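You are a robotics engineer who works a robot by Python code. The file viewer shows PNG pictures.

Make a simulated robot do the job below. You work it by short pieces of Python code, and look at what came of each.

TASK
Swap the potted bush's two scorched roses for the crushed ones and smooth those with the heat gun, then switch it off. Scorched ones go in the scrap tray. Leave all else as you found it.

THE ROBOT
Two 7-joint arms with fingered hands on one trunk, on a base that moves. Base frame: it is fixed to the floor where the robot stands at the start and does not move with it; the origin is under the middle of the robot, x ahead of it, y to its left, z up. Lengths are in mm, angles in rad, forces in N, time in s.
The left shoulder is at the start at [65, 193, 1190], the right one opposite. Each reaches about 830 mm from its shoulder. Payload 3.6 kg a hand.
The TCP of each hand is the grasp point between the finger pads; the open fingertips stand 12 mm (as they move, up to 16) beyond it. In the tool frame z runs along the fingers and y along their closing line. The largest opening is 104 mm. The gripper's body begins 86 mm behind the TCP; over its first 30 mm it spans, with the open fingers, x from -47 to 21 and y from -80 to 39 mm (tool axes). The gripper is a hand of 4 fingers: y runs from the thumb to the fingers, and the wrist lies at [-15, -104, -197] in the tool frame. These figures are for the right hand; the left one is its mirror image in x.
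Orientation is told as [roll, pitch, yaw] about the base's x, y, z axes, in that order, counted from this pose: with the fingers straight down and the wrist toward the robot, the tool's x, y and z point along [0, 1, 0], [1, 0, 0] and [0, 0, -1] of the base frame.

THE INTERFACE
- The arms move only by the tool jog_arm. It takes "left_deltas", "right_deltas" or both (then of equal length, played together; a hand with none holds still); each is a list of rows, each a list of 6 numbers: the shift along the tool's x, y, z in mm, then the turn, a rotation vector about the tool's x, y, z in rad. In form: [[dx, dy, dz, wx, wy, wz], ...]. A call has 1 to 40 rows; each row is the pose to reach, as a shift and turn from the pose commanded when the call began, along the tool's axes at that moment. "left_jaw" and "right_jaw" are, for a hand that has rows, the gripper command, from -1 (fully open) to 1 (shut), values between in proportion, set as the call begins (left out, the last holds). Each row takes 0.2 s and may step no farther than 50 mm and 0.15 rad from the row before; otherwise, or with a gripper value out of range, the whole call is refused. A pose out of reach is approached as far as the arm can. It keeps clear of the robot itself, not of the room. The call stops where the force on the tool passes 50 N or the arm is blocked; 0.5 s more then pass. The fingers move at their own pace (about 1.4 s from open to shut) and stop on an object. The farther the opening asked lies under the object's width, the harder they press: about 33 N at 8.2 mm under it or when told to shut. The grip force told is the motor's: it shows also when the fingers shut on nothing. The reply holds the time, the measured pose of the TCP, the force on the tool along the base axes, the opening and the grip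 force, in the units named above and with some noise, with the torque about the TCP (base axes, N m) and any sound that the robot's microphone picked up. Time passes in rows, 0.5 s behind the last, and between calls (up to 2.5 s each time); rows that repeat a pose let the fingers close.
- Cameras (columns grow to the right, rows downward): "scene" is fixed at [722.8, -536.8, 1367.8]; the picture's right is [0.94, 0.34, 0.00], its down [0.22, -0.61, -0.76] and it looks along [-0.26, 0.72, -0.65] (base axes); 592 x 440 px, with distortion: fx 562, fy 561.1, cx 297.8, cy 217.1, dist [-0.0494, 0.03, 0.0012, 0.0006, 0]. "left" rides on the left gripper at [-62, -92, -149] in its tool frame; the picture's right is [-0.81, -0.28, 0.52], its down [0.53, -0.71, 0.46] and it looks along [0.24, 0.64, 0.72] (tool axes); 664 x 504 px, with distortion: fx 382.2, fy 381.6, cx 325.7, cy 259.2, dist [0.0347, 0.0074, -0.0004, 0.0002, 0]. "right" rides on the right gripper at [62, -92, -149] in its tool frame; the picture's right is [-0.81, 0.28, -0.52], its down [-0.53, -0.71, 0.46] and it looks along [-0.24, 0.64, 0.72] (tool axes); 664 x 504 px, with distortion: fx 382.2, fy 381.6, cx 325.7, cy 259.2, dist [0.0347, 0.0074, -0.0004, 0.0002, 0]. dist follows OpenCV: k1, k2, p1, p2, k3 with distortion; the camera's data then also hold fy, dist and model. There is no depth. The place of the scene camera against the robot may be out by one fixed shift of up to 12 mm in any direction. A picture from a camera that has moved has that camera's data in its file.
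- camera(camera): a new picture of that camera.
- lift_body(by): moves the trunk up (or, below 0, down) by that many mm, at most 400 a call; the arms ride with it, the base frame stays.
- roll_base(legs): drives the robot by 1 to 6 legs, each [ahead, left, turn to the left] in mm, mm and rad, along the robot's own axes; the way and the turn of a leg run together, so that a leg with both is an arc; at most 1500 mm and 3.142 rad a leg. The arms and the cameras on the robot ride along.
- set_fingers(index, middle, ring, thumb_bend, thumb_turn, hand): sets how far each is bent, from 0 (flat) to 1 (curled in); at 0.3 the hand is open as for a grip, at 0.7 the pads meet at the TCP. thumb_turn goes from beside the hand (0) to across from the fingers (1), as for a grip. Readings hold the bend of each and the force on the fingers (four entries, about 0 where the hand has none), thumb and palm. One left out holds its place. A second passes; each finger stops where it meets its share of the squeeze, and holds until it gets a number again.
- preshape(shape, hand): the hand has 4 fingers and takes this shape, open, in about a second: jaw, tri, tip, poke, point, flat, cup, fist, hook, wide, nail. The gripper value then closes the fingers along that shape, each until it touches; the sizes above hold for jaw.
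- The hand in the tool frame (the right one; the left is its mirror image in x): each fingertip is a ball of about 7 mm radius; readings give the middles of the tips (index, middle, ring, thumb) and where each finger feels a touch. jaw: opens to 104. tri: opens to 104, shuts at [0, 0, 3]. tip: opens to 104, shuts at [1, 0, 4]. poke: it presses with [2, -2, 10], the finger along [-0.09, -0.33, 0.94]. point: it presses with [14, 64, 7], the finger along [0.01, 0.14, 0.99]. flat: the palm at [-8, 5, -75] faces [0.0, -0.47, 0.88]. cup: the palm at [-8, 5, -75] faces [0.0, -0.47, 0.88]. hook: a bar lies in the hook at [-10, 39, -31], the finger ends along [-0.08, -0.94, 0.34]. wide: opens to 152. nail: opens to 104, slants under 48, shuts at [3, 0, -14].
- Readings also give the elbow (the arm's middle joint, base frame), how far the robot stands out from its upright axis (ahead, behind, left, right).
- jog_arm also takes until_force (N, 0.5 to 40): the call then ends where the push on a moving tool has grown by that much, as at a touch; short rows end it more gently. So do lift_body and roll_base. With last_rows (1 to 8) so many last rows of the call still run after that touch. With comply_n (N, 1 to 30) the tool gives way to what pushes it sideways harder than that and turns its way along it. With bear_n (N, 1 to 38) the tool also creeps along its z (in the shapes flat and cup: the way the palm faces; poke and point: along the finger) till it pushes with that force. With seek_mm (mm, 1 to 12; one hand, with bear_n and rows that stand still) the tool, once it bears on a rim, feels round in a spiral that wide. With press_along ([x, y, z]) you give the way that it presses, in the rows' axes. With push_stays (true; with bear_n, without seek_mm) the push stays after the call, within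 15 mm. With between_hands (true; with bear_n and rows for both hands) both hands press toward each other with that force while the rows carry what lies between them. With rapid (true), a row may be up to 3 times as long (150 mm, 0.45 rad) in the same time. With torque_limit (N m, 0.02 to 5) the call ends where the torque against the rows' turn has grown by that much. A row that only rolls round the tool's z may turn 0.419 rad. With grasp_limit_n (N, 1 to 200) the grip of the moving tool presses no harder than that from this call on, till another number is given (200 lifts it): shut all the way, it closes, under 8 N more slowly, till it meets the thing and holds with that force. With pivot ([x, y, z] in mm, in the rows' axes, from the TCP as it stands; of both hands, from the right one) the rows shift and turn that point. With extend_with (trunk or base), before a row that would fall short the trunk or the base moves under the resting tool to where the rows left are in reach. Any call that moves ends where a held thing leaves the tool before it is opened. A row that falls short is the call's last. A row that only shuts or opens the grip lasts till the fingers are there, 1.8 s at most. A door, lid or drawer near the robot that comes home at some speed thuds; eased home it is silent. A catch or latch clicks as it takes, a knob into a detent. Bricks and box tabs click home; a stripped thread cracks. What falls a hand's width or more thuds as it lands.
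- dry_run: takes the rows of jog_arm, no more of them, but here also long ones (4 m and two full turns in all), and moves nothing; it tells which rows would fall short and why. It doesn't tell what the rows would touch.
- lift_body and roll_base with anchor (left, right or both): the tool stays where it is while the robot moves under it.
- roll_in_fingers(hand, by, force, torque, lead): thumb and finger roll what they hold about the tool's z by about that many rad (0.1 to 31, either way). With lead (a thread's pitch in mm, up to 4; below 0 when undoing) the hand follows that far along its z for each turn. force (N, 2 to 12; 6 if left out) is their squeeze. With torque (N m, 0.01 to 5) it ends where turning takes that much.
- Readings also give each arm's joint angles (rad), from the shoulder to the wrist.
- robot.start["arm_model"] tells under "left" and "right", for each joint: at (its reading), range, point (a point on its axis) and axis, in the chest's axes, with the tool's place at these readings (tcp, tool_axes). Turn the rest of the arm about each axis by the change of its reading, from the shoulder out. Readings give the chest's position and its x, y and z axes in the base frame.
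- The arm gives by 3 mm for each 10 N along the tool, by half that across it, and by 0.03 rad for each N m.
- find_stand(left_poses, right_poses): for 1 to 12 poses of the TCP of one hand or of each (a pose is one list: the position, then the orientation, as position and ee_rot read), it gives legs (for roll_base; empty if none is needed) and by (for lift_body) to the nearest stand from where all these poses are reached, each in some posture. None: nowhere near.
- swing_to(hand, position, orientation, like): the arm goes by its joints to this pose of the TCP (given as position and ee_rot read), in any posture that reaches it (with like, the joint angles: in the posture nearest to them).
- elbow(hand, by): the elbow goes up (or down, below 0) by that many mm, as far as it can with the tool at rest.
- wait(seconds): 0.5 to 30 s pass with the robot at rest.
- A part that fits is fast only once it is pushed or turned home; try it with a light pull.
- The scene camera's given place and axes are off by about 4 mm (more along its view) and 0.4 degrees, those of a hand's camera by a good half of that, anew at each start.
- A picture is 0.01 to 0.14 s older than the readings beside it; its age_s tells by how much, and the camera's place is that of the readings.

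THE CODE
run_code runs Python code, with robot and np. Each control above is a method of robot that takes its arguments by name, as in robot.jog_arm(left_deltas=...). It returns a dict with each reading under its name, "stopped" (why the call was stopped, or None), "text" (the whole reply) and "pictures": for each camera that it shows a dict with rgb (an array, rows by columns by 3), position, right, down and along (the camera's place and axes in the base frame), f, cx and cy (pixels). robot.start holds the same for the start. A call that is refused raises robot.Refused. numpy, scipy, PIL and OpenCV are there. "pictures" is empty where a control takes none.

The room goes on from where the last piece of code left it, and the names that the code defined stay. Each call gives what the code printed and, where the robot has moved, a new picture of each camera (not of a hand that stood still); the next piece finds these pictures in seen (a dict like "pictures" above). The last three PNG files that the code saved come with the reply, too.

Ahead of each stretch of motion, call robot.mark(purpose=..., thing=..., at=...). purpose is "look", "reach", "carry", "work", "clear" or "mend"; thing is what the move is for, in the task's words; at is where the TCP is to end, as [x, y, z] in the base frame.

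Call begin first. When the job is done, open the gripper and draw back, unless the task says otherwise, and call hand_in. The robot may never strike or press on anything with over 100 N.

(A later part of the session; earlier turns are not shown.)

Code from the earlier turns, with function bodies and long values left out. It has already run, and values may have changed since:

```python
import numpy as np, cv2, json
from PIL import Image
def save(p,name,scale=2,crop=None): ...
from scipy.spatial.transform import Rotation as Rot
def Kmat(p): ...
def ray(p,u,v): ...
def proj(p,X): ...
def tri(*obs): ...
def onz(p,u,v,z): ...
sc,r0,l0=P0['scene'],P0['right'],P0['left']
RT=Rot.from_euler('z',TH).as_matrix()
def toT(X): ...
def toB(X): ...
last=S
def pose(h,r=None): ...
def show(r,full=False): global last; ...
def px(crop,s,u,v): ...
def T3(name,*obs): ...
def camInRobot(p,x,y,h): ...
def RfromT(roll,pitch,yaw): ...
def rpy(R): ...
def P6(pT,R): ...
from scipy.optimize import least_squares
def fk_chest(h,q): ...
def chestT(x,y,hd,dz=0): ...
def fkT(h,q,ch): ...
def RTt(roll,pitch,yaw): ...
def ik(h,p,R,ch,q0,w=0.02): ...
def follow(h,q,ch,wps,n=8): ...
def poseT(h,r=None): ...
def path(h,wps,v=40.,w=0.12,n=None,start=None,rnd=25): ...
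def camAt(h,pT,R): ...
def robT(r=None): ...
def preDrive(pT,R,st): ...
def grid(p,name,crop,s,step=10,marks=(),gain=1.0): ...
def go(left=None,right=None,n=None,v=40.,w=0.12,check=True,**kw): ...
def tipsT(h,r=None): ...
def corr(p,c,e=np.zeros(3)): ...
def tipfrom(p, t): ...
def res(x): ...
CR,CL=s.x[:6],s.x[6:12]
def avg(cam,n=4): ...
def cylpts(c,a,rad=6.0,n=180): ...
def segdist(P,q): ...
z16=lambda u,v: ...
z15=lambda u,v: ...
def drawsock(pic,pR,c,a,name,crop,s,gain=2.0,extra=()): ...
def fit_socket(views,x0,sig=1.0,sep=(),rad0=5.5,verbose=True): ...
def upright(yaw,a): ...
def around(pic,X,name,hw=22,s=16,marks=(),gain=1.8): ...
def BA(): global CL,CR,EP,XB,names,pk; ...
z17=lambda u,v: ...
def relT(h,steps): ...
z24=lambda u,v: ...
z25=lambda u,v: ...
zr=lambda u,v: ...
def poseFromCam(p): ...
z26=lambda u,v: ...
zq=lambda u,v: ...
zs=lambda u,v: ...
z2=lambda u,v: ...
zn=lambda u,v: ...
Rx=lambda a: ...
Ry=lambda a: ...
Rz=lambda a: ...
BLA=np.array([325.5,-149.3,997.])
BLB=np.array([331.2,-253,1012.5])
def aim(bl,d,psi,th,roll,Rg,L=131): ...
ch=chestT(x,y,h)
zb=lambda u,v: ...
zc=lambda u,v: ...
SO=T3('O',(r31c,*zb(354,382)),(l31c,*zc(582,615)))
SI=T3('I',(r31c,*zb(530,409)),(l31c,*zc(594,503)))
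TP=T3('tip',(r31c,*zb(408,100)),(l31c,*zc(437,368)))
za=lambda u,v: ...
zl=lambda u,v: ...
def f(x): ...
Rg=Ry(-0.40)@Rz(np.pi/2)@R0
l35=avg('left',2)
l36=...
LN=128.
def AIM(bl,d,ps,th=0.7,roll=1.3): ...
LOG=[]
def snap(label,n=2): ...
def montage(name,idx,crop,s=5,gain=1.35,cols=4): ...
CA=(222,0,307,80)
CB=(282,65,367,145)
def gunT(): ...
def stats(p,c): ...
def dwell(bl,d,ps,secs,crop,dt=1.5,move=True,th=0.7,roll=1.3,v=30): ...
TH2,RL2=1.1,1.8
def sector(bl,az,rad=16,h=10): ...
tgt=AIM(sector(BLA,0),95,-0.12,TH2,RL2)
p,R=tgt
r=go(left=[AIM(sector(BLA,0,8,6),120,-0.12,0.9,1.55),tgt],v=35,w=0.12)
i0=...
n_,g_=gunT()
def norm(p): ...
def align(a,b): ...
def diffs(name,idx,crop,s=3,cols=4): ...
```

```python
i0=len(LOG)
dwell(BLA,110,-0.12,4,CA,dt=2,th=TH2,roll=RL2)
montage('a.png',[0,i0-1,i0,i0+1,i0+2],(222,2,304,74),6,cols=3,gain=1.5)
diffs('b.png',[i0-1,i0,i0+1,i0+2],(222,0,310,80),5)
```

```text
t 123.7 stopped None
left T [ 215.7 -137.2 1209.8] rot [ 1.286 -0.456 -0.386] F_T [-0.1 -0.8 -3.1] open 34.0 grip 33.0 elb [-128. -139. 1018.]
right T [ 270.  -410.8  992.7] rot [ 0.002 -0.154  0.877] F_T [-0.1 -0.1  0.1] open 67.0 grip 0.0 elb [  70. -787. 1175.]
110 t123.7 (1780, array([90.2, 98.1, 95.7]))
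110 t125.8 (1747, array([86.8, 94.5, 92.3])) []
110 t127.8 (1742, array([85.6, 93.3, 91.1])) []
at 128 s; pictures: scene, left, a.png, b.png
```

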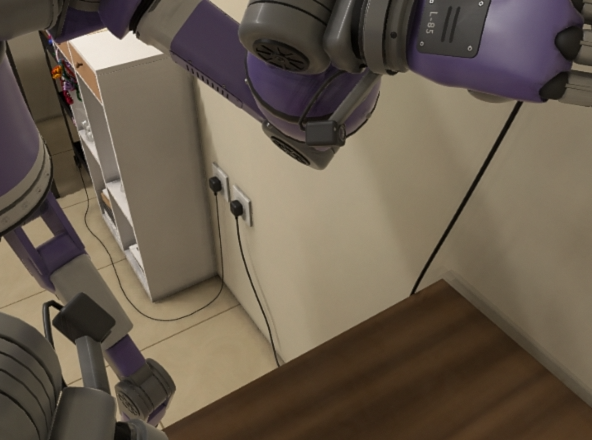

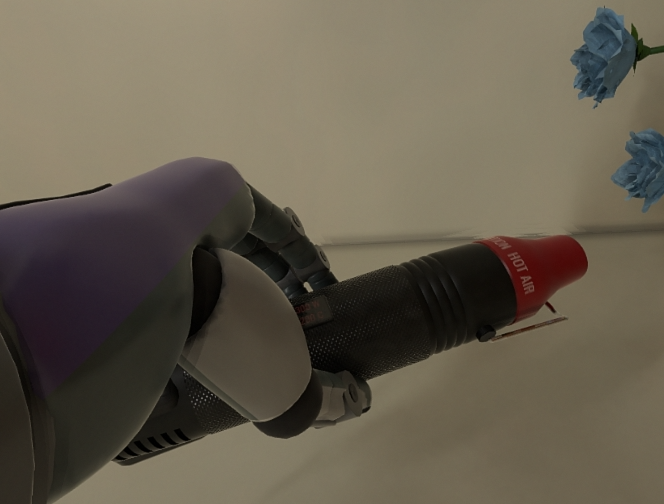

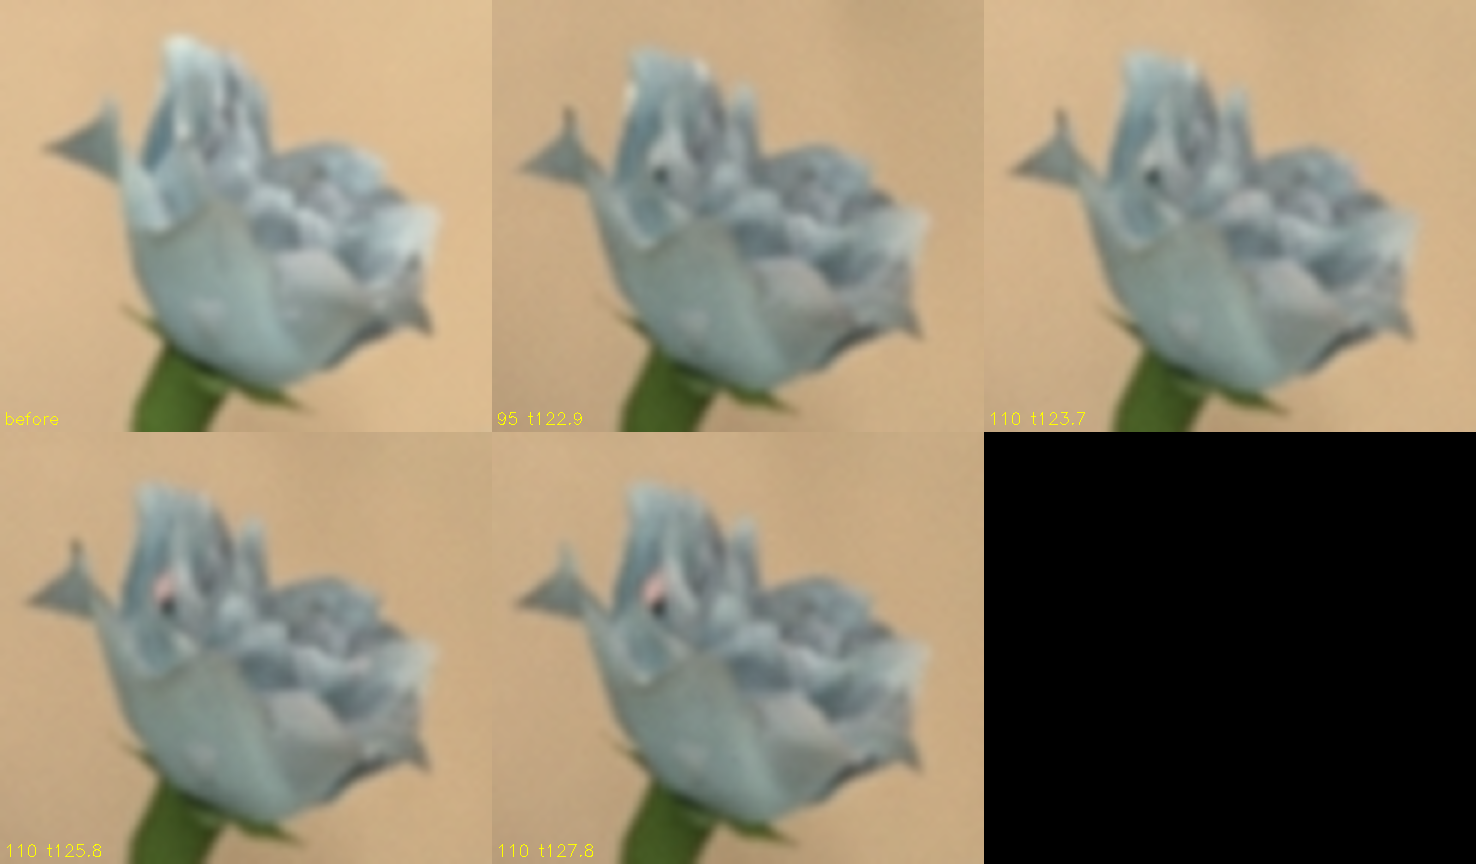

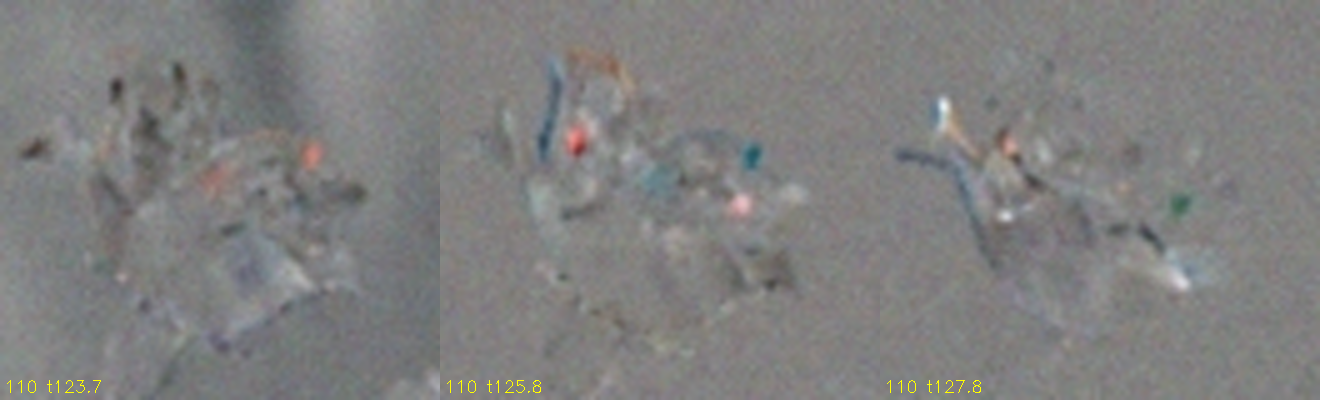

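```python
pb,Rb=AIM(BLB,115,-0.3,0.8,1.45)
print(proj(camAt('left',pb,Rb),[toB(BLA),toB(BLB)]).round(0),'cam',(pb+Rb@[-62,-92,-149]).round(0))
follow('left',np.array(last['left_joint angles']),ch,[('B',pb,Rb)])
iB0=len(LOG); snap('B before',4)
robot.mark(purpose='work',thing='heat gun: smooth the right crushed rose',at=list(toB(pb)))
dwell(BLB,115,-0.3,4,CB,dt=2,th=0.8,roll=1.45)
l37=avg('left',3)
montage('a.png',range(iB0,len(LOG)),(280,66,370,146),5,cols=2,gain=1.5)
diffs('b.png',list(range(iB0,len(LOG))),(280,66,370,146),5)
```

```text
[[700. 327.]
 [807. 174.]] cam [  69. -351. 1137.]
B        err 0.0 0.00 q [ 1.17  0.2  -0.6   2.2  -0.72 -1.5  -0.05] elb [-124. -205.  972.] wr [  -3. -346. 1194.] ymax -145
t 129.2 stopped None
left T [ 171.5 -201.  1185.8] rot [ 1.053 -0.764 -0.131] F_T [-0.2 -0.6 -3.6] open 33.7 grip 33.0 elb [-127. -205.  974.]
right T [ 269.2 -410.6  991.3] rot [ 0.002 -0.154  0.877] F_T [ 0.1  0.6 -0.2] open 67.0 grip 0.0 elb [  70. -787. 1175.]
115 t129.2 (2328, array([ 99. , 108.2, 107.1]))
115 t131.3 (2328, array([ 94.2, 102.8, 101.9])) []
115 t133.3 (2334, array([ 98.3, 107.5, 106.6])) []
at 133 s; pictures: scene, left, a.png, b.png
```

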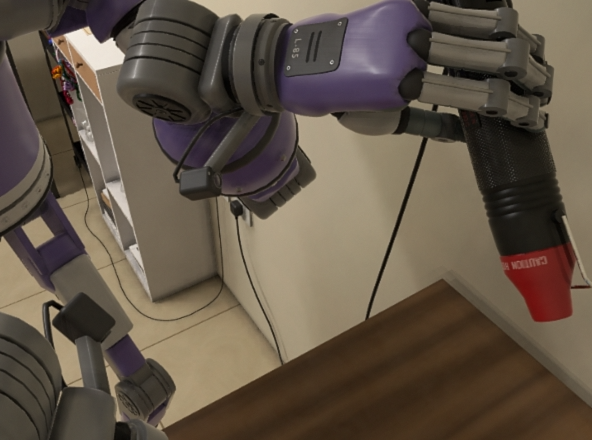

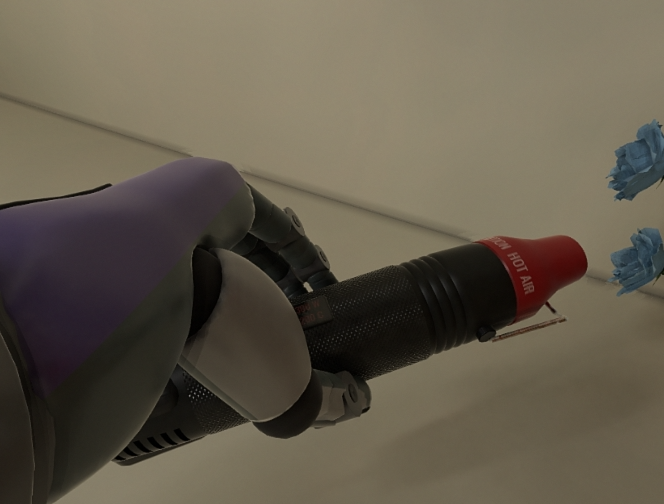

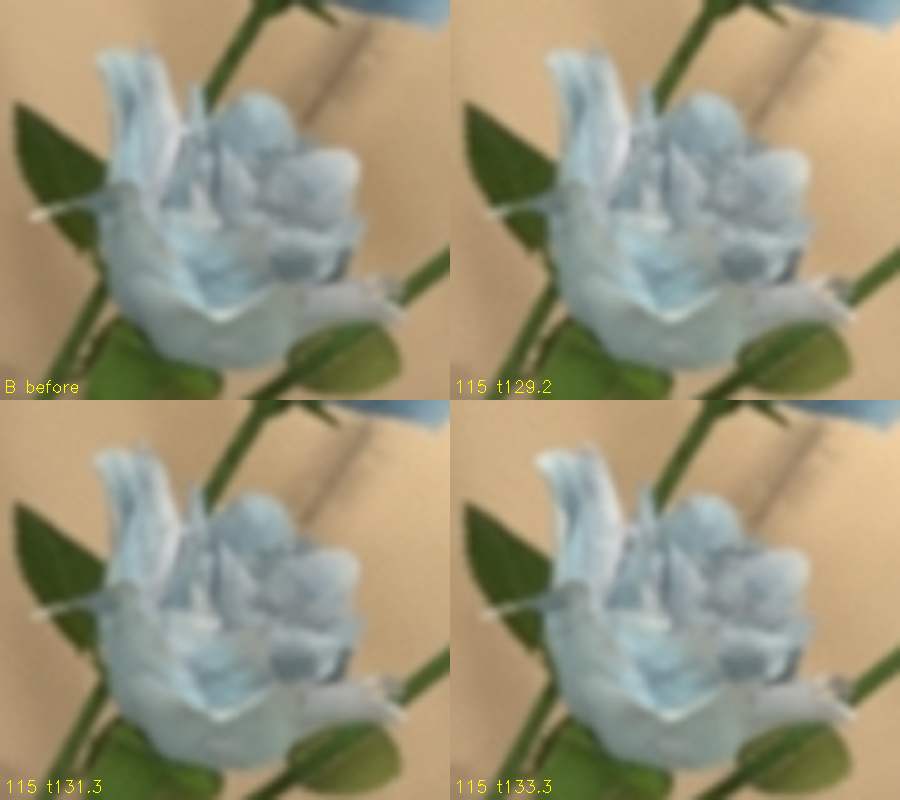

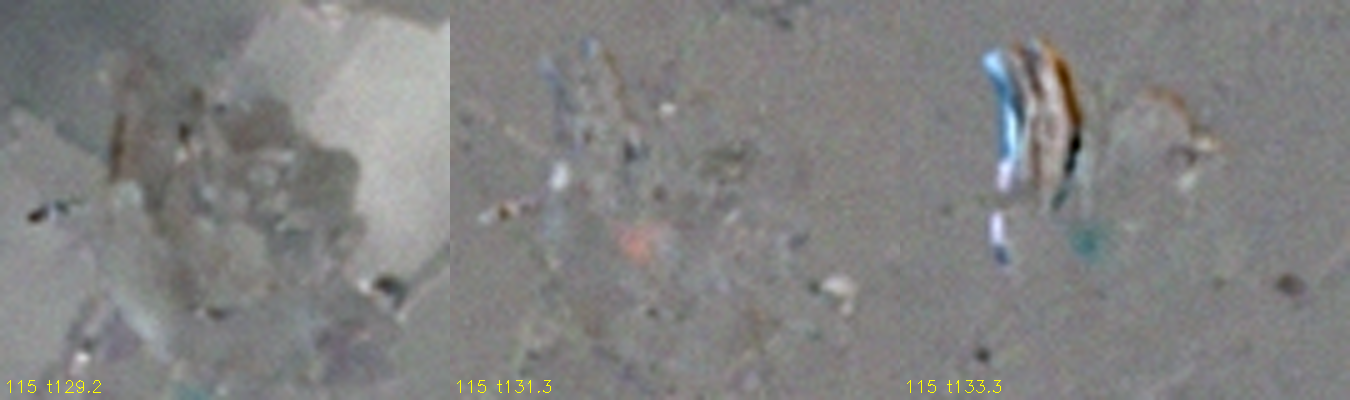

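```python
s37=avg('scene',4)
grid(s37,'a.png',(440,90,592,335),4,20,gain=1.6)
grid(l37,'b.png',(300,210,610,400),4,20,gain=2.2)
```

```text
at 133 s; pictures: a.png, b.png
```

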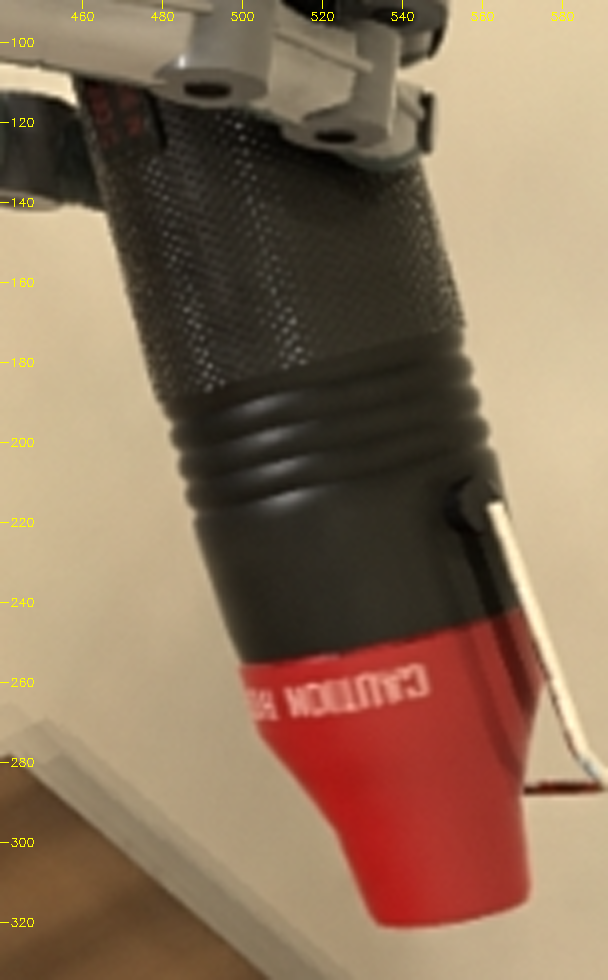

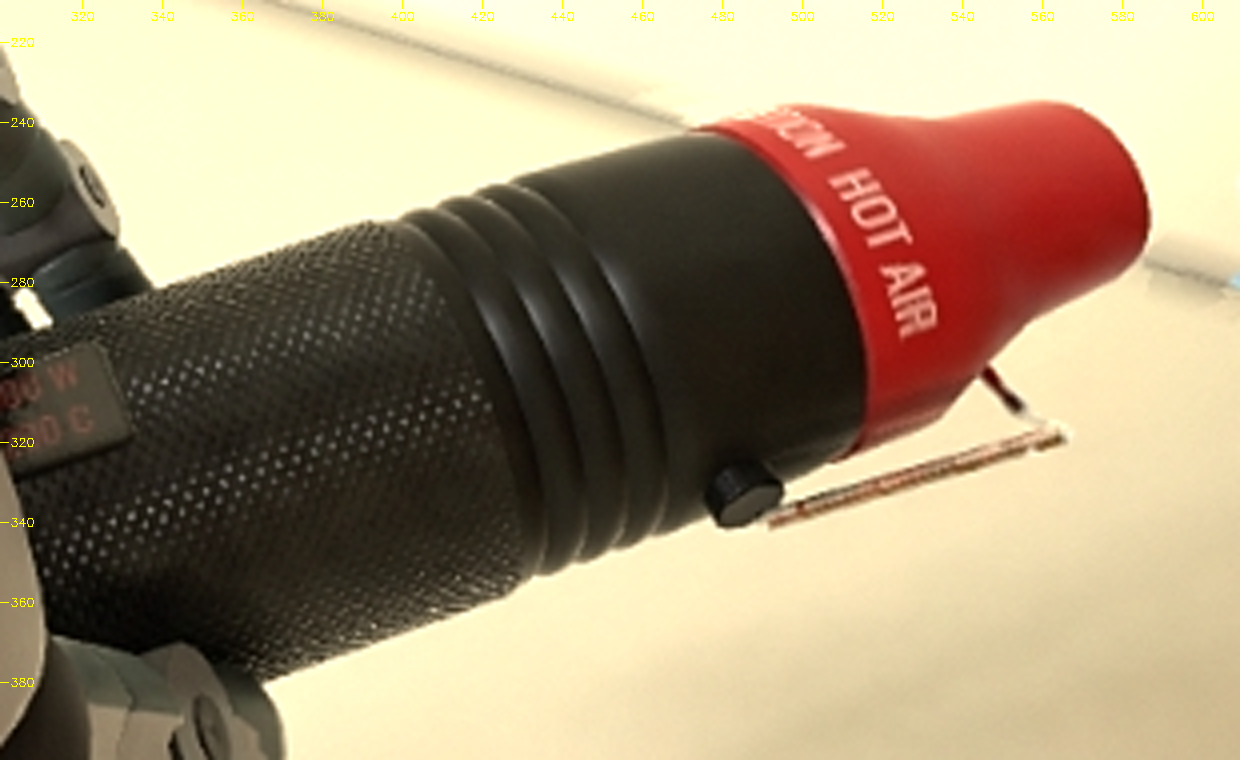

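```python
# scene camera correction from known points
known=[(toB(TP),px((365,255),12,470,410)),(toB(SO),px((365,255),12,441,588)),(toB(SI),px((365,255),12,522,649)),(toB([1.5,3.3,779]),(442,278.5))]
def fs(c): return np.r_[c[:3]/7,c[3:]/0.005,np.concatenate([(proj(corr(sc,c),X)-uv)/0.8 for X,uv in known])]
CS=least_squares(fs,np.zeros(6),x_scale=[1,1,1,.001,.001,.001]).x; print(CS.round(4),fs(CS)[6:].round(1))
sC=corr(s37,CS); lC=corr(l37,CL)
zs2=lambda u,v:px((440,90),4,u,v); zl2=lambda u,v:px((300,210),4,u,v)
bar=[(0,zs2(80,110)),(0,zs2(160,400)),(0,zs2(425,170)),(0,zs2(462,320)),(1,zl2(160,288)),(1,zl2(360,222)),(1,zl2(290,674)),(1,zl2(500,596))]
fro=[(0,zs2(197,530)),(0,zs2(240,660)),(1,zl2(540,174)),(1,zl2(690,130)),(1,zl2(680,527)),(1,zl2(820,468))]
noz=[(0,zs2(372,912)),(0,zs2(529,885)),(1,zl2(1030,101)),(1,zl2(1130,268))]
p,R=poseT('left'); G=R@Rg.T
def f(x):
    out=list(x[7:10]/3)
    c=p+G@[0,x[0],x[1]]; a=G@[1,x[2],x[3]]; a/=np.linalg.norm(a)
    for lst,rad in((bar,x[4]),(fro,x[5]),(noz,x[6])):
        for k,uv in lst:
            o,d=ray((sC,lC)[k],*uv); n=np.cross(d,RT@a); n/=np.linalg.norm(n)
            out.append((abs((toB(c+(x[7:10] if k==0 else 0))-o)@n)-rad)/0.4)
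    return out
s=least_squares(f,[0,0,0,0,22,21,10,0,0,0],x_scale=[1,1,.01,.01,1,1,1,1,1,1]); print(s.x.round(3),np.round(s.fun,1))
cG=np.array([0,s.x[0],s.x[1]]); aG=np.array([1,s.x[2],s.x[3]]); aG/=np.linalg.norm(aG)
c=p+G@cG; a=G@aG; t=(BLB-c)@a; print('jet passes the bloom centre at',(c+t*a-BLB).round(1),'t',t)
```

```text
[ 7.662  4.563  0.079 -0.    -0.    -0.001] [ 1.2  0.6 -0.2 -0.1 -0.1 -0.  -0.9 -0.5]
[-3.029  1.179  0.03  -0.04  22.983 21.646 11.392  0.982  2.14   0.457] [ 0.3  0.7  0.2  0.2 -0.8  0.7 -0.7  0.4  0.4  0.3 -0.4  1.6 -1.7  0.5 -1.1  1.6 -0.9  0.2 -0.3  0.3 -0.2]
jet passes the bloom centre at [ 5.3 10.2  2.8] t 241.00586855369366
at 133 s; pictures: none, as the robot has not moved
```

```python
def rot_between(a,b):
    ax=np.cross(a,b); s=np.linalg.norm(ax); return Rot.from_rotvec(ax/s*np.arcsin(s)).as_matrix()
QG=rot_between(np.array([1.,0,0]),aG)      # true gun frame inside the nominal one
def AIM(bl,d,ps,th=0.7,roll=1.3):
    Gt=Rz(ps)@Ry(th)@Rx(roll); G=Gt@QG.T
    return bl-(LN+d)*Gt[:,0]-G@cG,G@Rg
def gunT():
    p,R=poseT('left'); G=R@Rg.T; a=G@aG; return p+G@cG+LN*a,a
i0=len(LOG)
dwell(BLB,100,-0.2,6,CB,dt=2,th=0.8,roll=1.45)
n_,g_=gunT(); print(n_,'miss',(n_+((BLB-n_)@g_)*g_-BLB).round(1))
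montage('a.png',[iB0,i0-1]+list(range(i0,len(LOG))),(280,66,370,146),5,cols=3,gain=1.5)
diffs('b.png',list(range(i0-1,len(LOG))),(280,66,370,146),4)
```

```text
t 134.2 stopped None
left T [ 177.9 -220.8 1177.6] rot [ 1.012 -0.736 -0.034] F_T [-0.6 -0.5 -2.4] open 33.7 grip 33.2 elb [-108. -217.  986.]
right T [ 269.1 -410.4  991.2] rot [ 0.002 -0.154  0.877] F_T [-0.3 -0.5 -0.3] open 67.0 grip 0.0 elb [  70. -787. 1175.]
100 t134.2 (2351, array([ 94. , 102.6, 101.7]))
100 t136.3 (2356, array([ 98.1, 107.2, 106.3])) []
100 t138.5 (2387, array([ 91.9, 100.5,  99.7])) []
100 t140.5 (2372, array([ 94.6, 103.3, 102.6])) []
[ 263.066 -239.952 1084.093] miss [ 0.  -1.1  0.2]
at 140 s; pictures: scene, left, a.png, b.png
```

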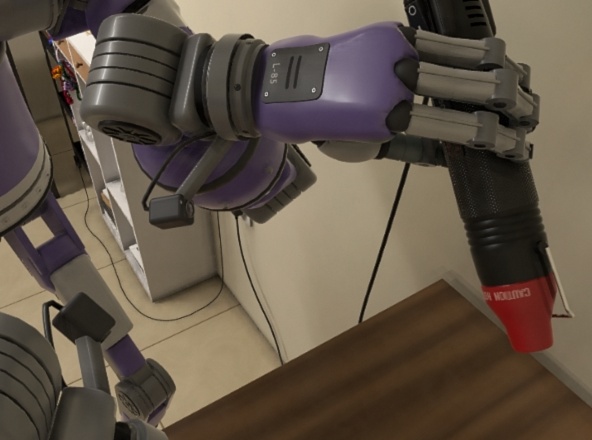

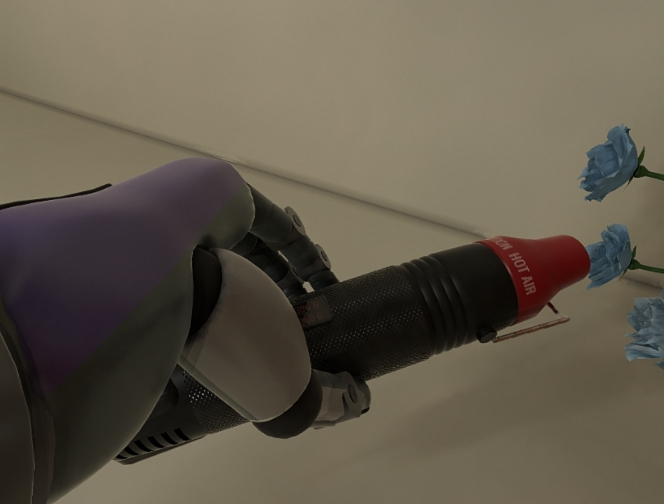

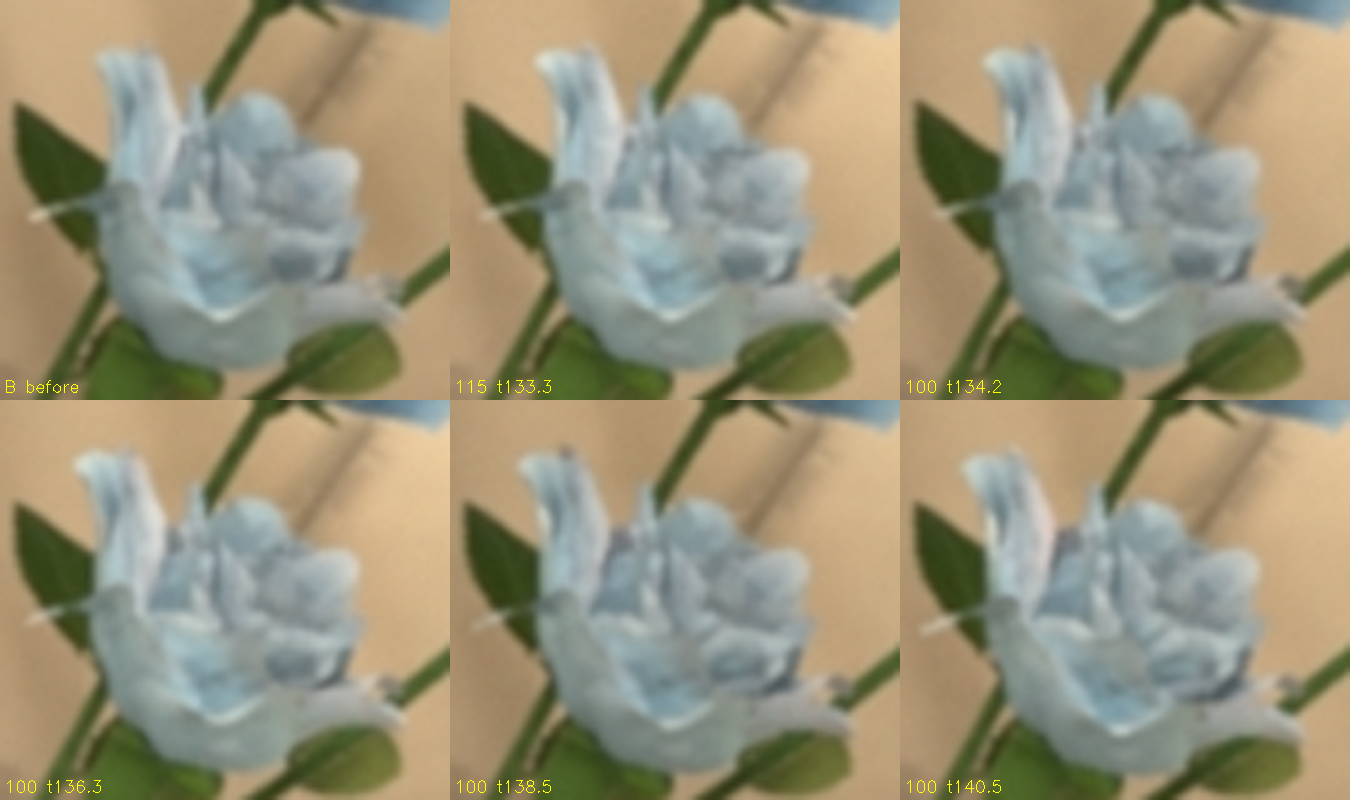

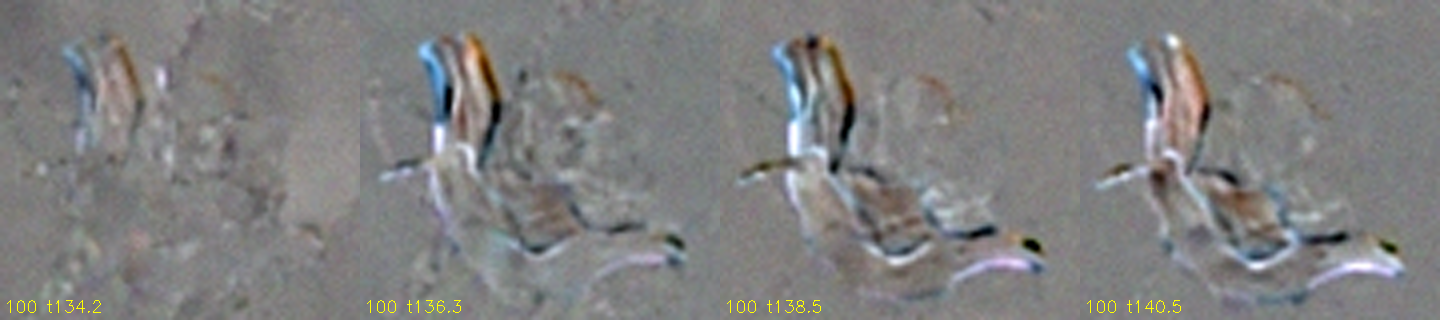

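```python
i0=len(LOG)
dwell(BLB,100,-0.2,7.5,CB,dt=2.5,move=False)
CB2=(272,66,372,150)
montage('a.png',[iB0,i0-1]+list(range(i0,len(LOG))),CB2,5,cols=3,gain=1.5)
diffs('b.png',list(range(i0-1,len(LOG))),CB2,4)
l38=avg('left',4); grid(l38,'c.png',(570,215,664,385),6,20,gain=2.0)
```

```text
100 t143.0 (2379, array([ 95.6, 104.4, 103.9])) []
100 t145.5 (2329, array([90.5, 98.9, 98.5])) []
100 t148.0 (2439, array([91.1, 99.6, 99.1])) []
at 148 s; pictures: scene, a.png, b.png, c.png
```

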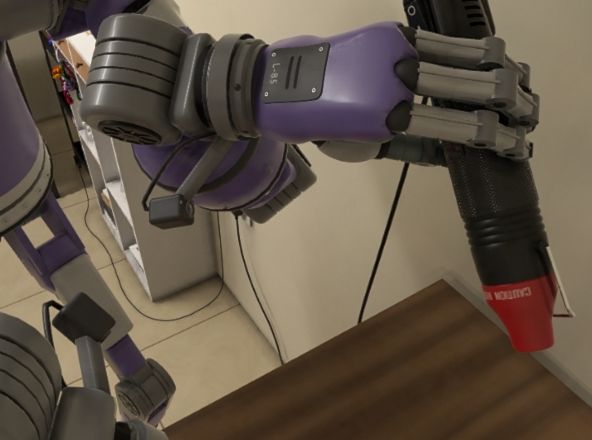

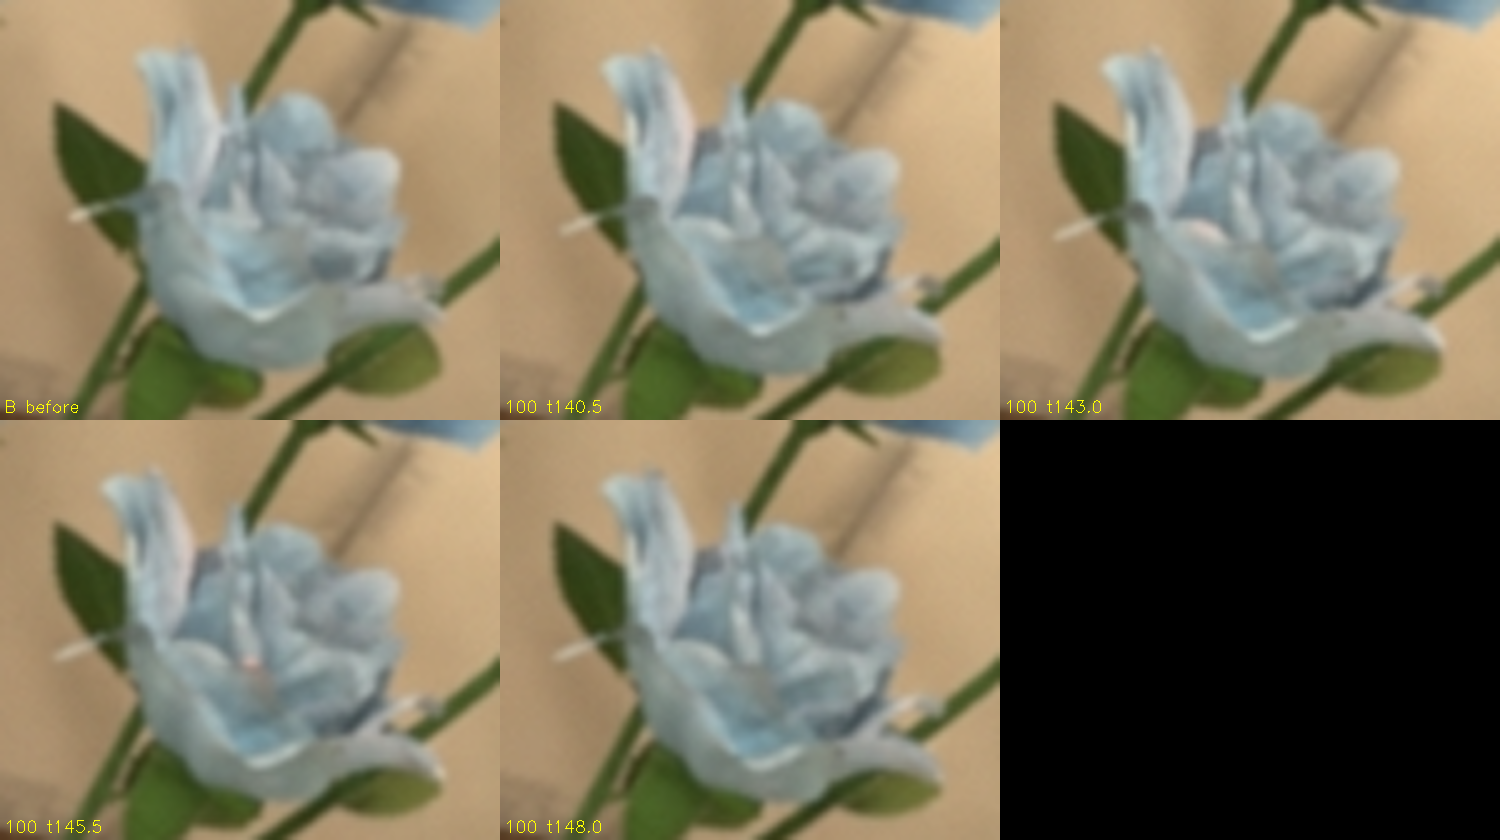

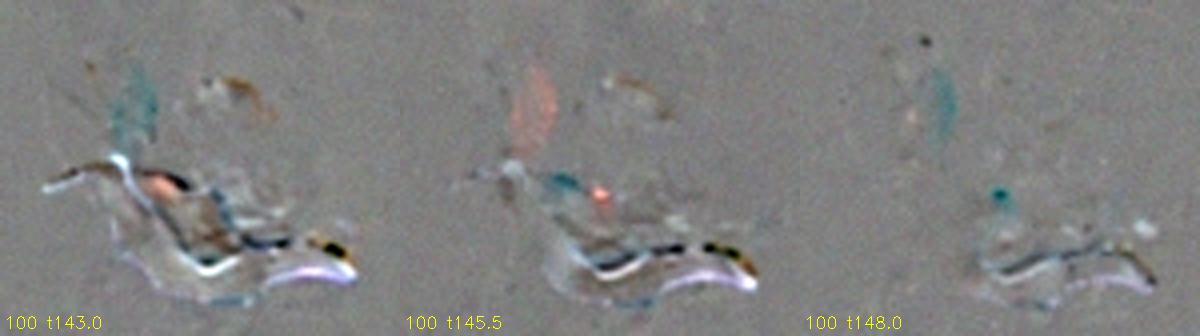

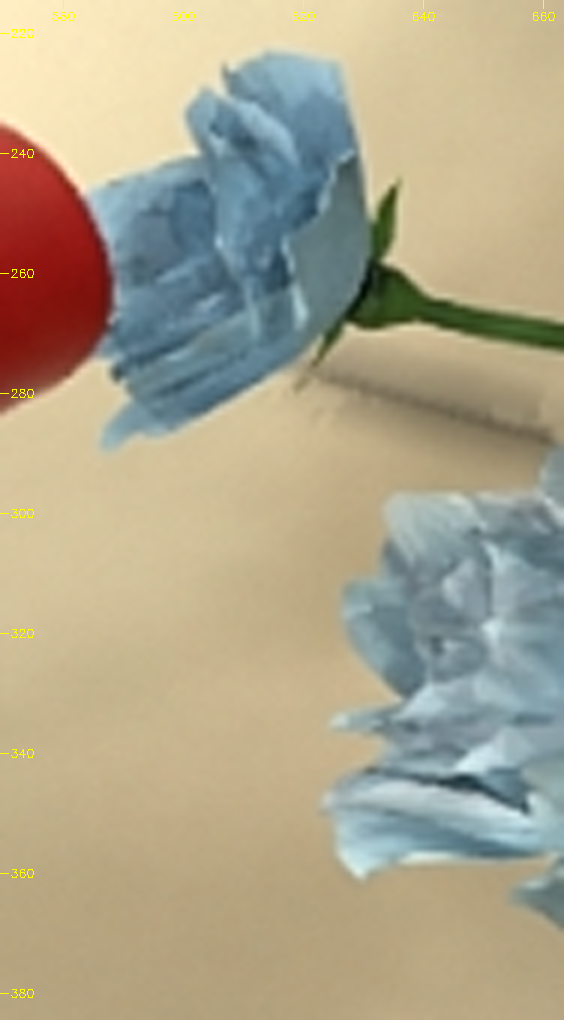

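```python
TH3,RL3=1.72,2.2
farB=sector(BLB,0,15,0)
wps=[AIM(sector(BLB,0,6,0),108,-0.1,1.25,1.85),AIM(farB,98,0,TH3,RL3)]
follow('left',np.array(last['left_joint angles']),ch,[('m',*wps[0]),('far',*wps[1]),('farA',*AIM(sector(BLA,0,15,0),98,0,TH3,RL3))])
p,R=wps[1]; print('cam',(p+R@[-62,-92,-149]).round(0),'TCP',p.round(0),proj(camAt('left',p,R),[toB(BLA),toB(BLB)]).round(0))
robot.mark(purpose='work',thing='heat gun: smooth the far side of the right crushed rose',at=list(toB(p)))
i0=len(LOG)
r=go(left=wps,v=35,w=0.12)
if r:
    snap('farB t%.1f'%r['time_s'])
    dwell(farB,98,0,6,CB,dt=3,move=False)
    montage('a.png',[iB0,i0-1]+list(range(i0,len(LOG))),CB2,5,cols=3,gain=1.5)
    diffs('b.png',list(range(i0-1,len(LOG))),CB2,4)
```

```text
m        err 0.0 0.00 q [ 1.58  0.1  -0.65  1.77 -0.29 -1.56 -0.44] elb [ -48. -218. 1076.] wr [  84. -365. 1287.] ymax -214
far      err 0.0 0.00 q [ 1.99 -0.09 -0.55  0.86  0.16 -1.31 -0.87] elb [ -15. -269. 1201.] wr [ 217. -333. 1362.] ymax -221
farA     err 0.0 0.00 q [ 1.93  0.09 -0.48  0.91  0.26 -1.25 -1.02] elb [ -27. -212. 1183.] wr [ 211. -229. 1347.] ymax -212
cam [ 217. -330. 1271.] TCP [ 383. -254. 1235.] [[840. 377.]
 [798. 192.]]
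t 150.6 stopped None
left T [ 383.4 -255.4 1235.6] rot [ 1.04   0.152 -0.634] F_T [-0.3  0.1 -3.7] open 33.5 grip 32.7 elb [ -17. -259. 1213.]
right T [ 269.2 -410.7  991. ] rot [ 0.002 -0.154  0.877] F_T [ 0.3  0.2 -0.6] open 67.0 grip 0.1 elb [  70. -784. 1177.]
98 t153.7 (2427, array([ 97.3, 106.5, 106.1])) []
98 t156.7 (2472, array([ 93.8, 102.7, 102.2])) []
at 157 s; pictures: scene, left, a.png, b.png
```

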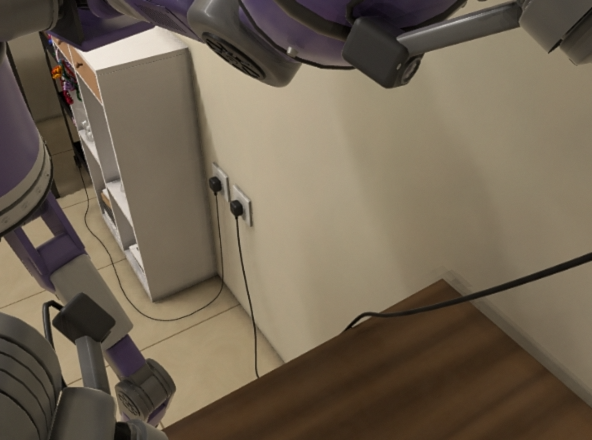

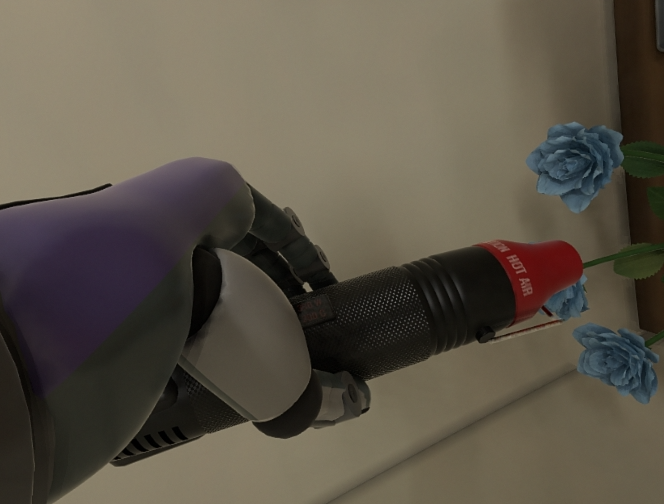

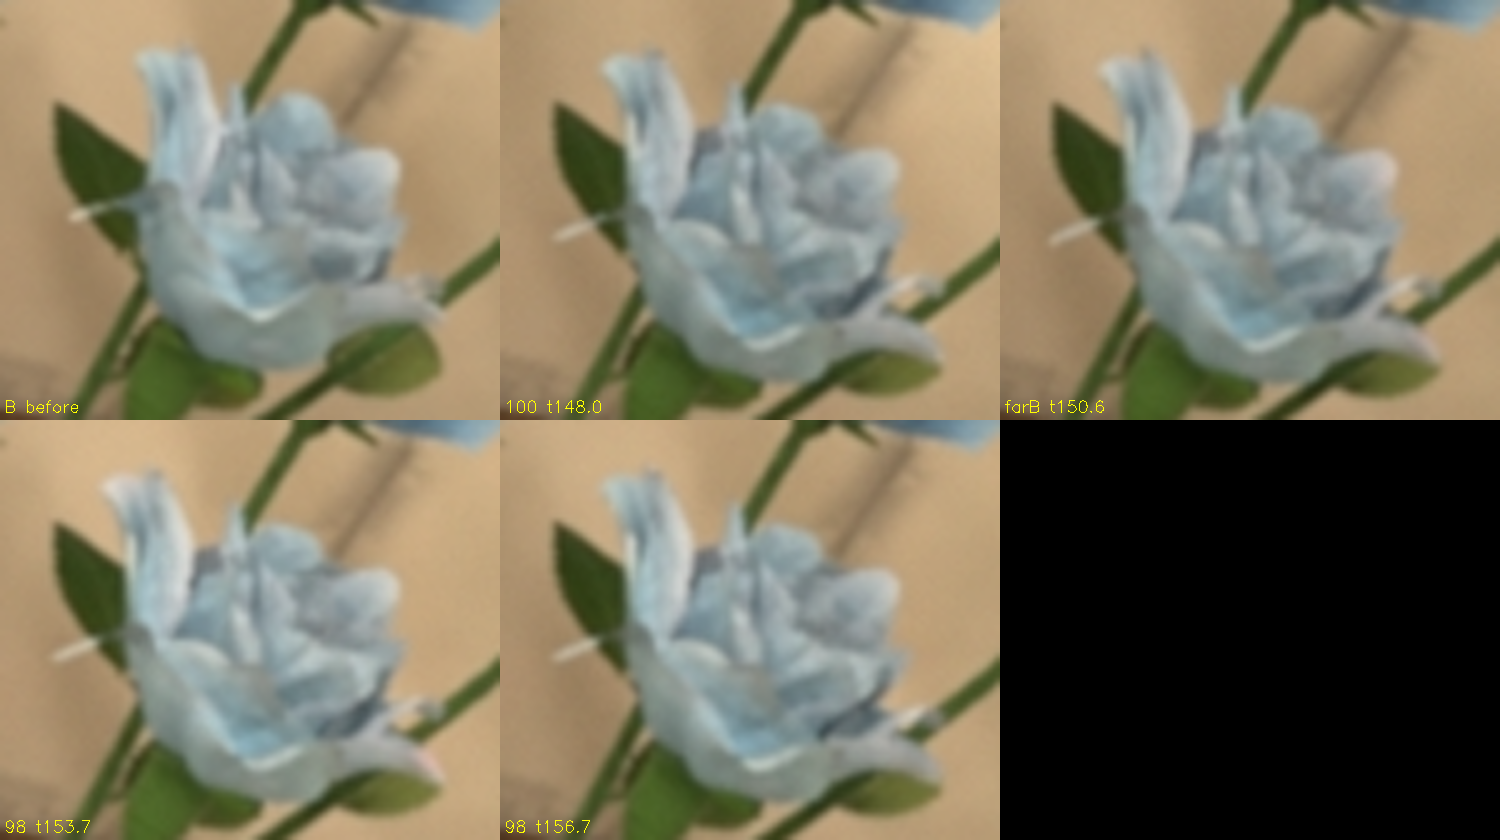

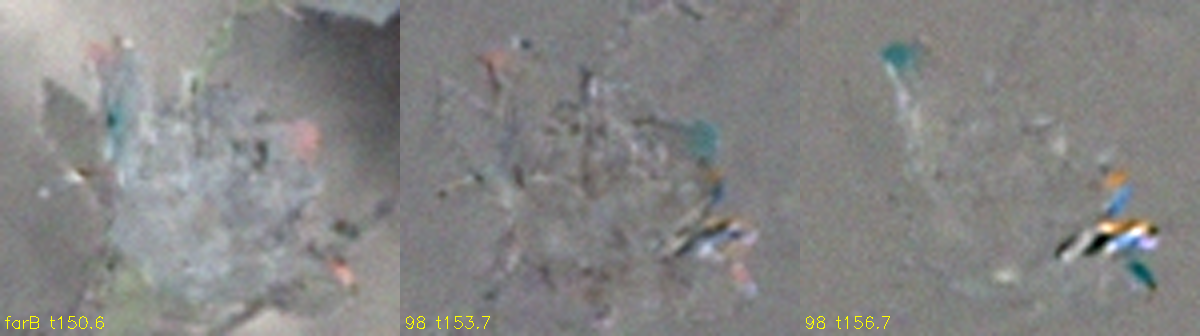

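```python
i0=len(LOG)
dwell(farB,98,0,6,CB,dt=3,move=False)
CB2=(272,66,380,150)
montage('a.png',[i0-1]+list(range(i0,len(LOG))),CB2,4.5,cols=3,gain=1.5)
diffs('b.png',list(range(i0-1,len(LOG))),CB2,4)
save(np.clip(LOG[-1][1]['rgb']*1.2,0,255).astype(np.uint8),'c.png',1.5)
```

```text
98 t159.8 (2442, array([ 96.9, 106. , 105.5])) []
98 t162.8 (2460, array([ 96.2, 105.2, 104.6])) []
at 163 s; pictures: scene, a.png, b.png, c.png
```

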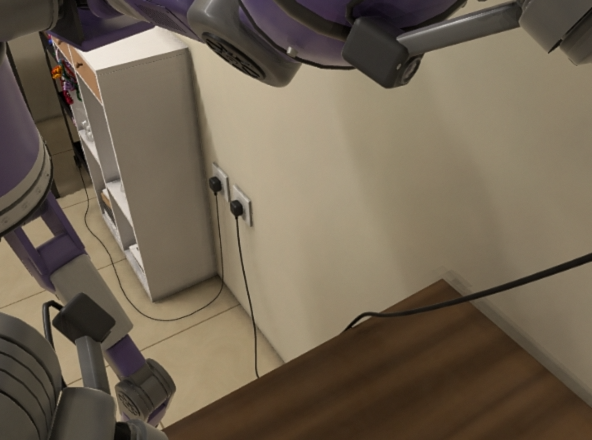

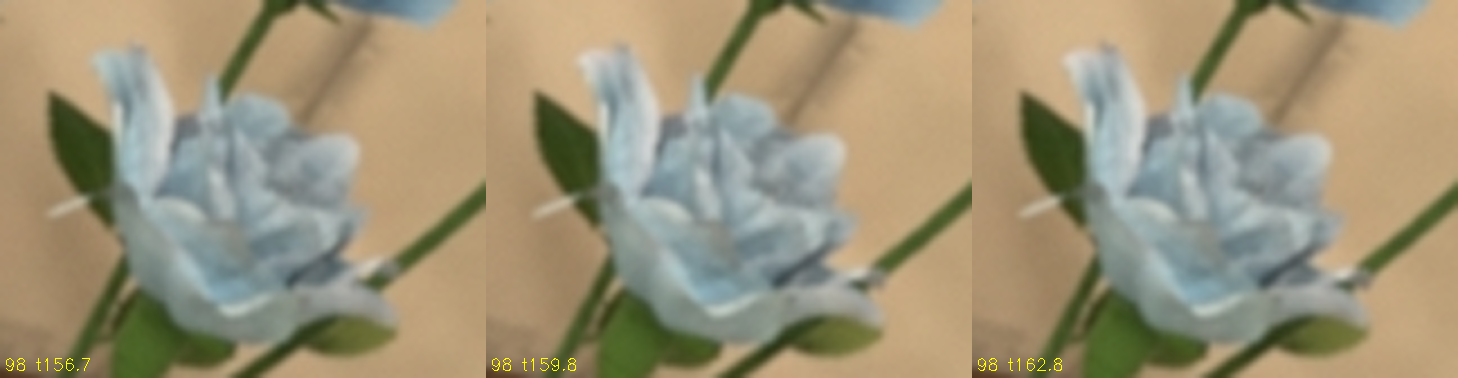

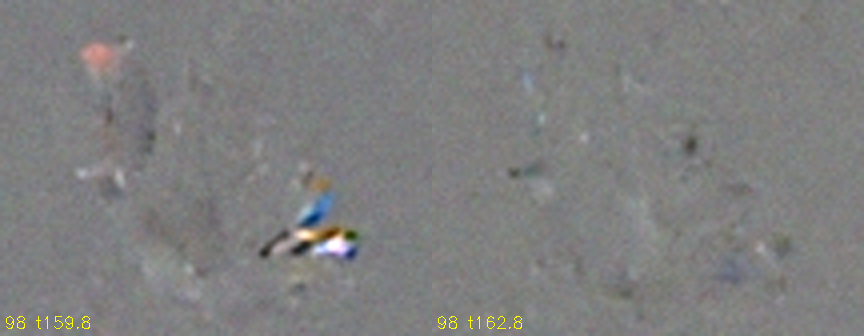

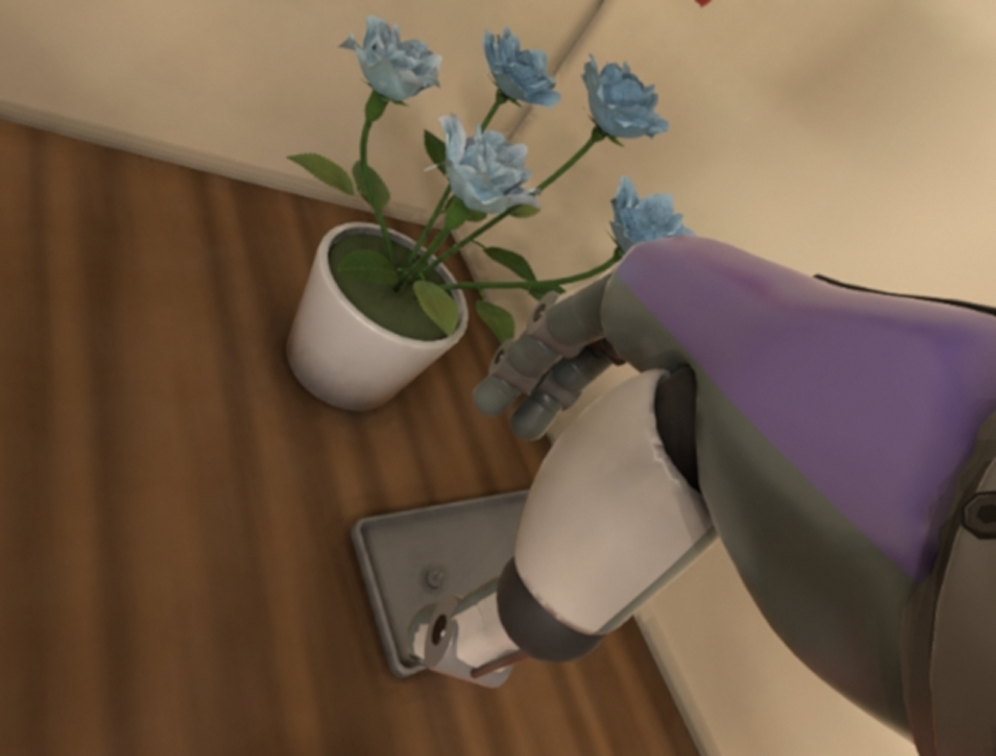

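```python
def redblob(p):
    im=np.asarray(p['rgb'],float); m=(im[...,0]>im[...,1]*1.7)&(im[...,0]>im[...,2]*1.7)&(im[...,0]>25); m[:,:450]=0; m[:200]=0; m[360:]=0
    m=cv2.morphologyEx(m.astype(np.uint8),cv2.MORPH_CLOSE,np.ones((7,7))); m=cv2.morphologyEx(m,cv2.MORPH_OPEN,np.ones((9,9)))
    ys,xs=np.nonzero(m); return np.array([xs.mean(),ys.mean(),m.sum()])
b37=redblob(l37); aG0,cG0=aG.copy(),cG.copy()
def update_axis():
    global aG,QG
    l=avg('left',2); b=redblob(l)
    cam=camAt('left',np.zeros(3),Rg)
    X0=cG0+105*aG0; uv0=proj(cam,toB(X0)); d0=np.linalg.norm(toB(X0)-cam['position'])
    def f(x):
        X=cG0+105*np.array([1,x[0],x[1]])/np.linalg.norm([1,x[0],x[1]])
        return np.r_[(proj(cam,toB(X))-uv0-(b[:2]-b37[:2]))/0.7,((d0/np.linalg.norm(toB(X)-cam['position']))**2-b[2]/b37[2])/0.015]
    s=least_squares(f,aG0[1:]/aG0[0]); aG=np.array([1,*s.x]); aG/=np.linalg.norm(aG); QG=rot_between(np.array([1.,0,0]),aG)
    print('blob',b.round(1),b37.round(1),'axis',aG.round(3),s.fun.round(1))
print(redblob(l35),redblob(l36))
update_axis()
n_,g_=gunT(); print('jet now passes centre at',(n_+((BLB-n_)@g_)*g_-BLB).round(1))
TH4,RL4=1.45,2.0
i0=len(LOG)
robot.mark(purpose='work',thing='heat gun: smooth the right crushed rose, petal by petal',at=list(toB(AIM(sector(BLB,np.radians(259),17,0),97,0,TH4,RL4)[0])))
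dwell(sector(BLB,np.radians(259),17,0),97,0,6,CB,dt=3,th=TH4,roll=RL4)
montage('a.png',[iB0]+list(range(i0,len(LOG))),CB2,4.5,cols=2,gain=1.5)
diffs('b.png',list(range(i0-1,len(LOG))),CB2,4)
```

```text
[ 539.494  263.311 5774.   ] [ 541.671  267.609 5853.   ]
blob [ 537.4  270.7 4563. ] [ 538.8  268.  4743. ] axis [ 0.997  0.031 -0.064] [-0.4  0.2  1.4]
jet now passes centre at [18.   2.3 -2.4]
t 164.0 stopped None
left T [ 302.5 -268.3 1235.8] rot [ 1.16  -0.082 -0.44 ] F_T [-0.2 -0.  -2.7] open 33.0 grip 33.5 elb [ -30. -220. 1137.]
right T [ 269.2 -410.7  991.3] rot [ 0.002 -0.154  0.877] F_T [ 0.3 -0.  -0.2] open 67.0 grip 0.0 elb [  70. -784. 1177.]
97 t164.0 (2459, array([90.5, 99.2, 98.6]))
97 t167.1 (2425, array([89. , 97.5, 97. ])) []
97 t170.1 (2430, array([101.8, 111.2, 110.5])) []
at 170 s; pictures: scene, left, a.png, b.png
```

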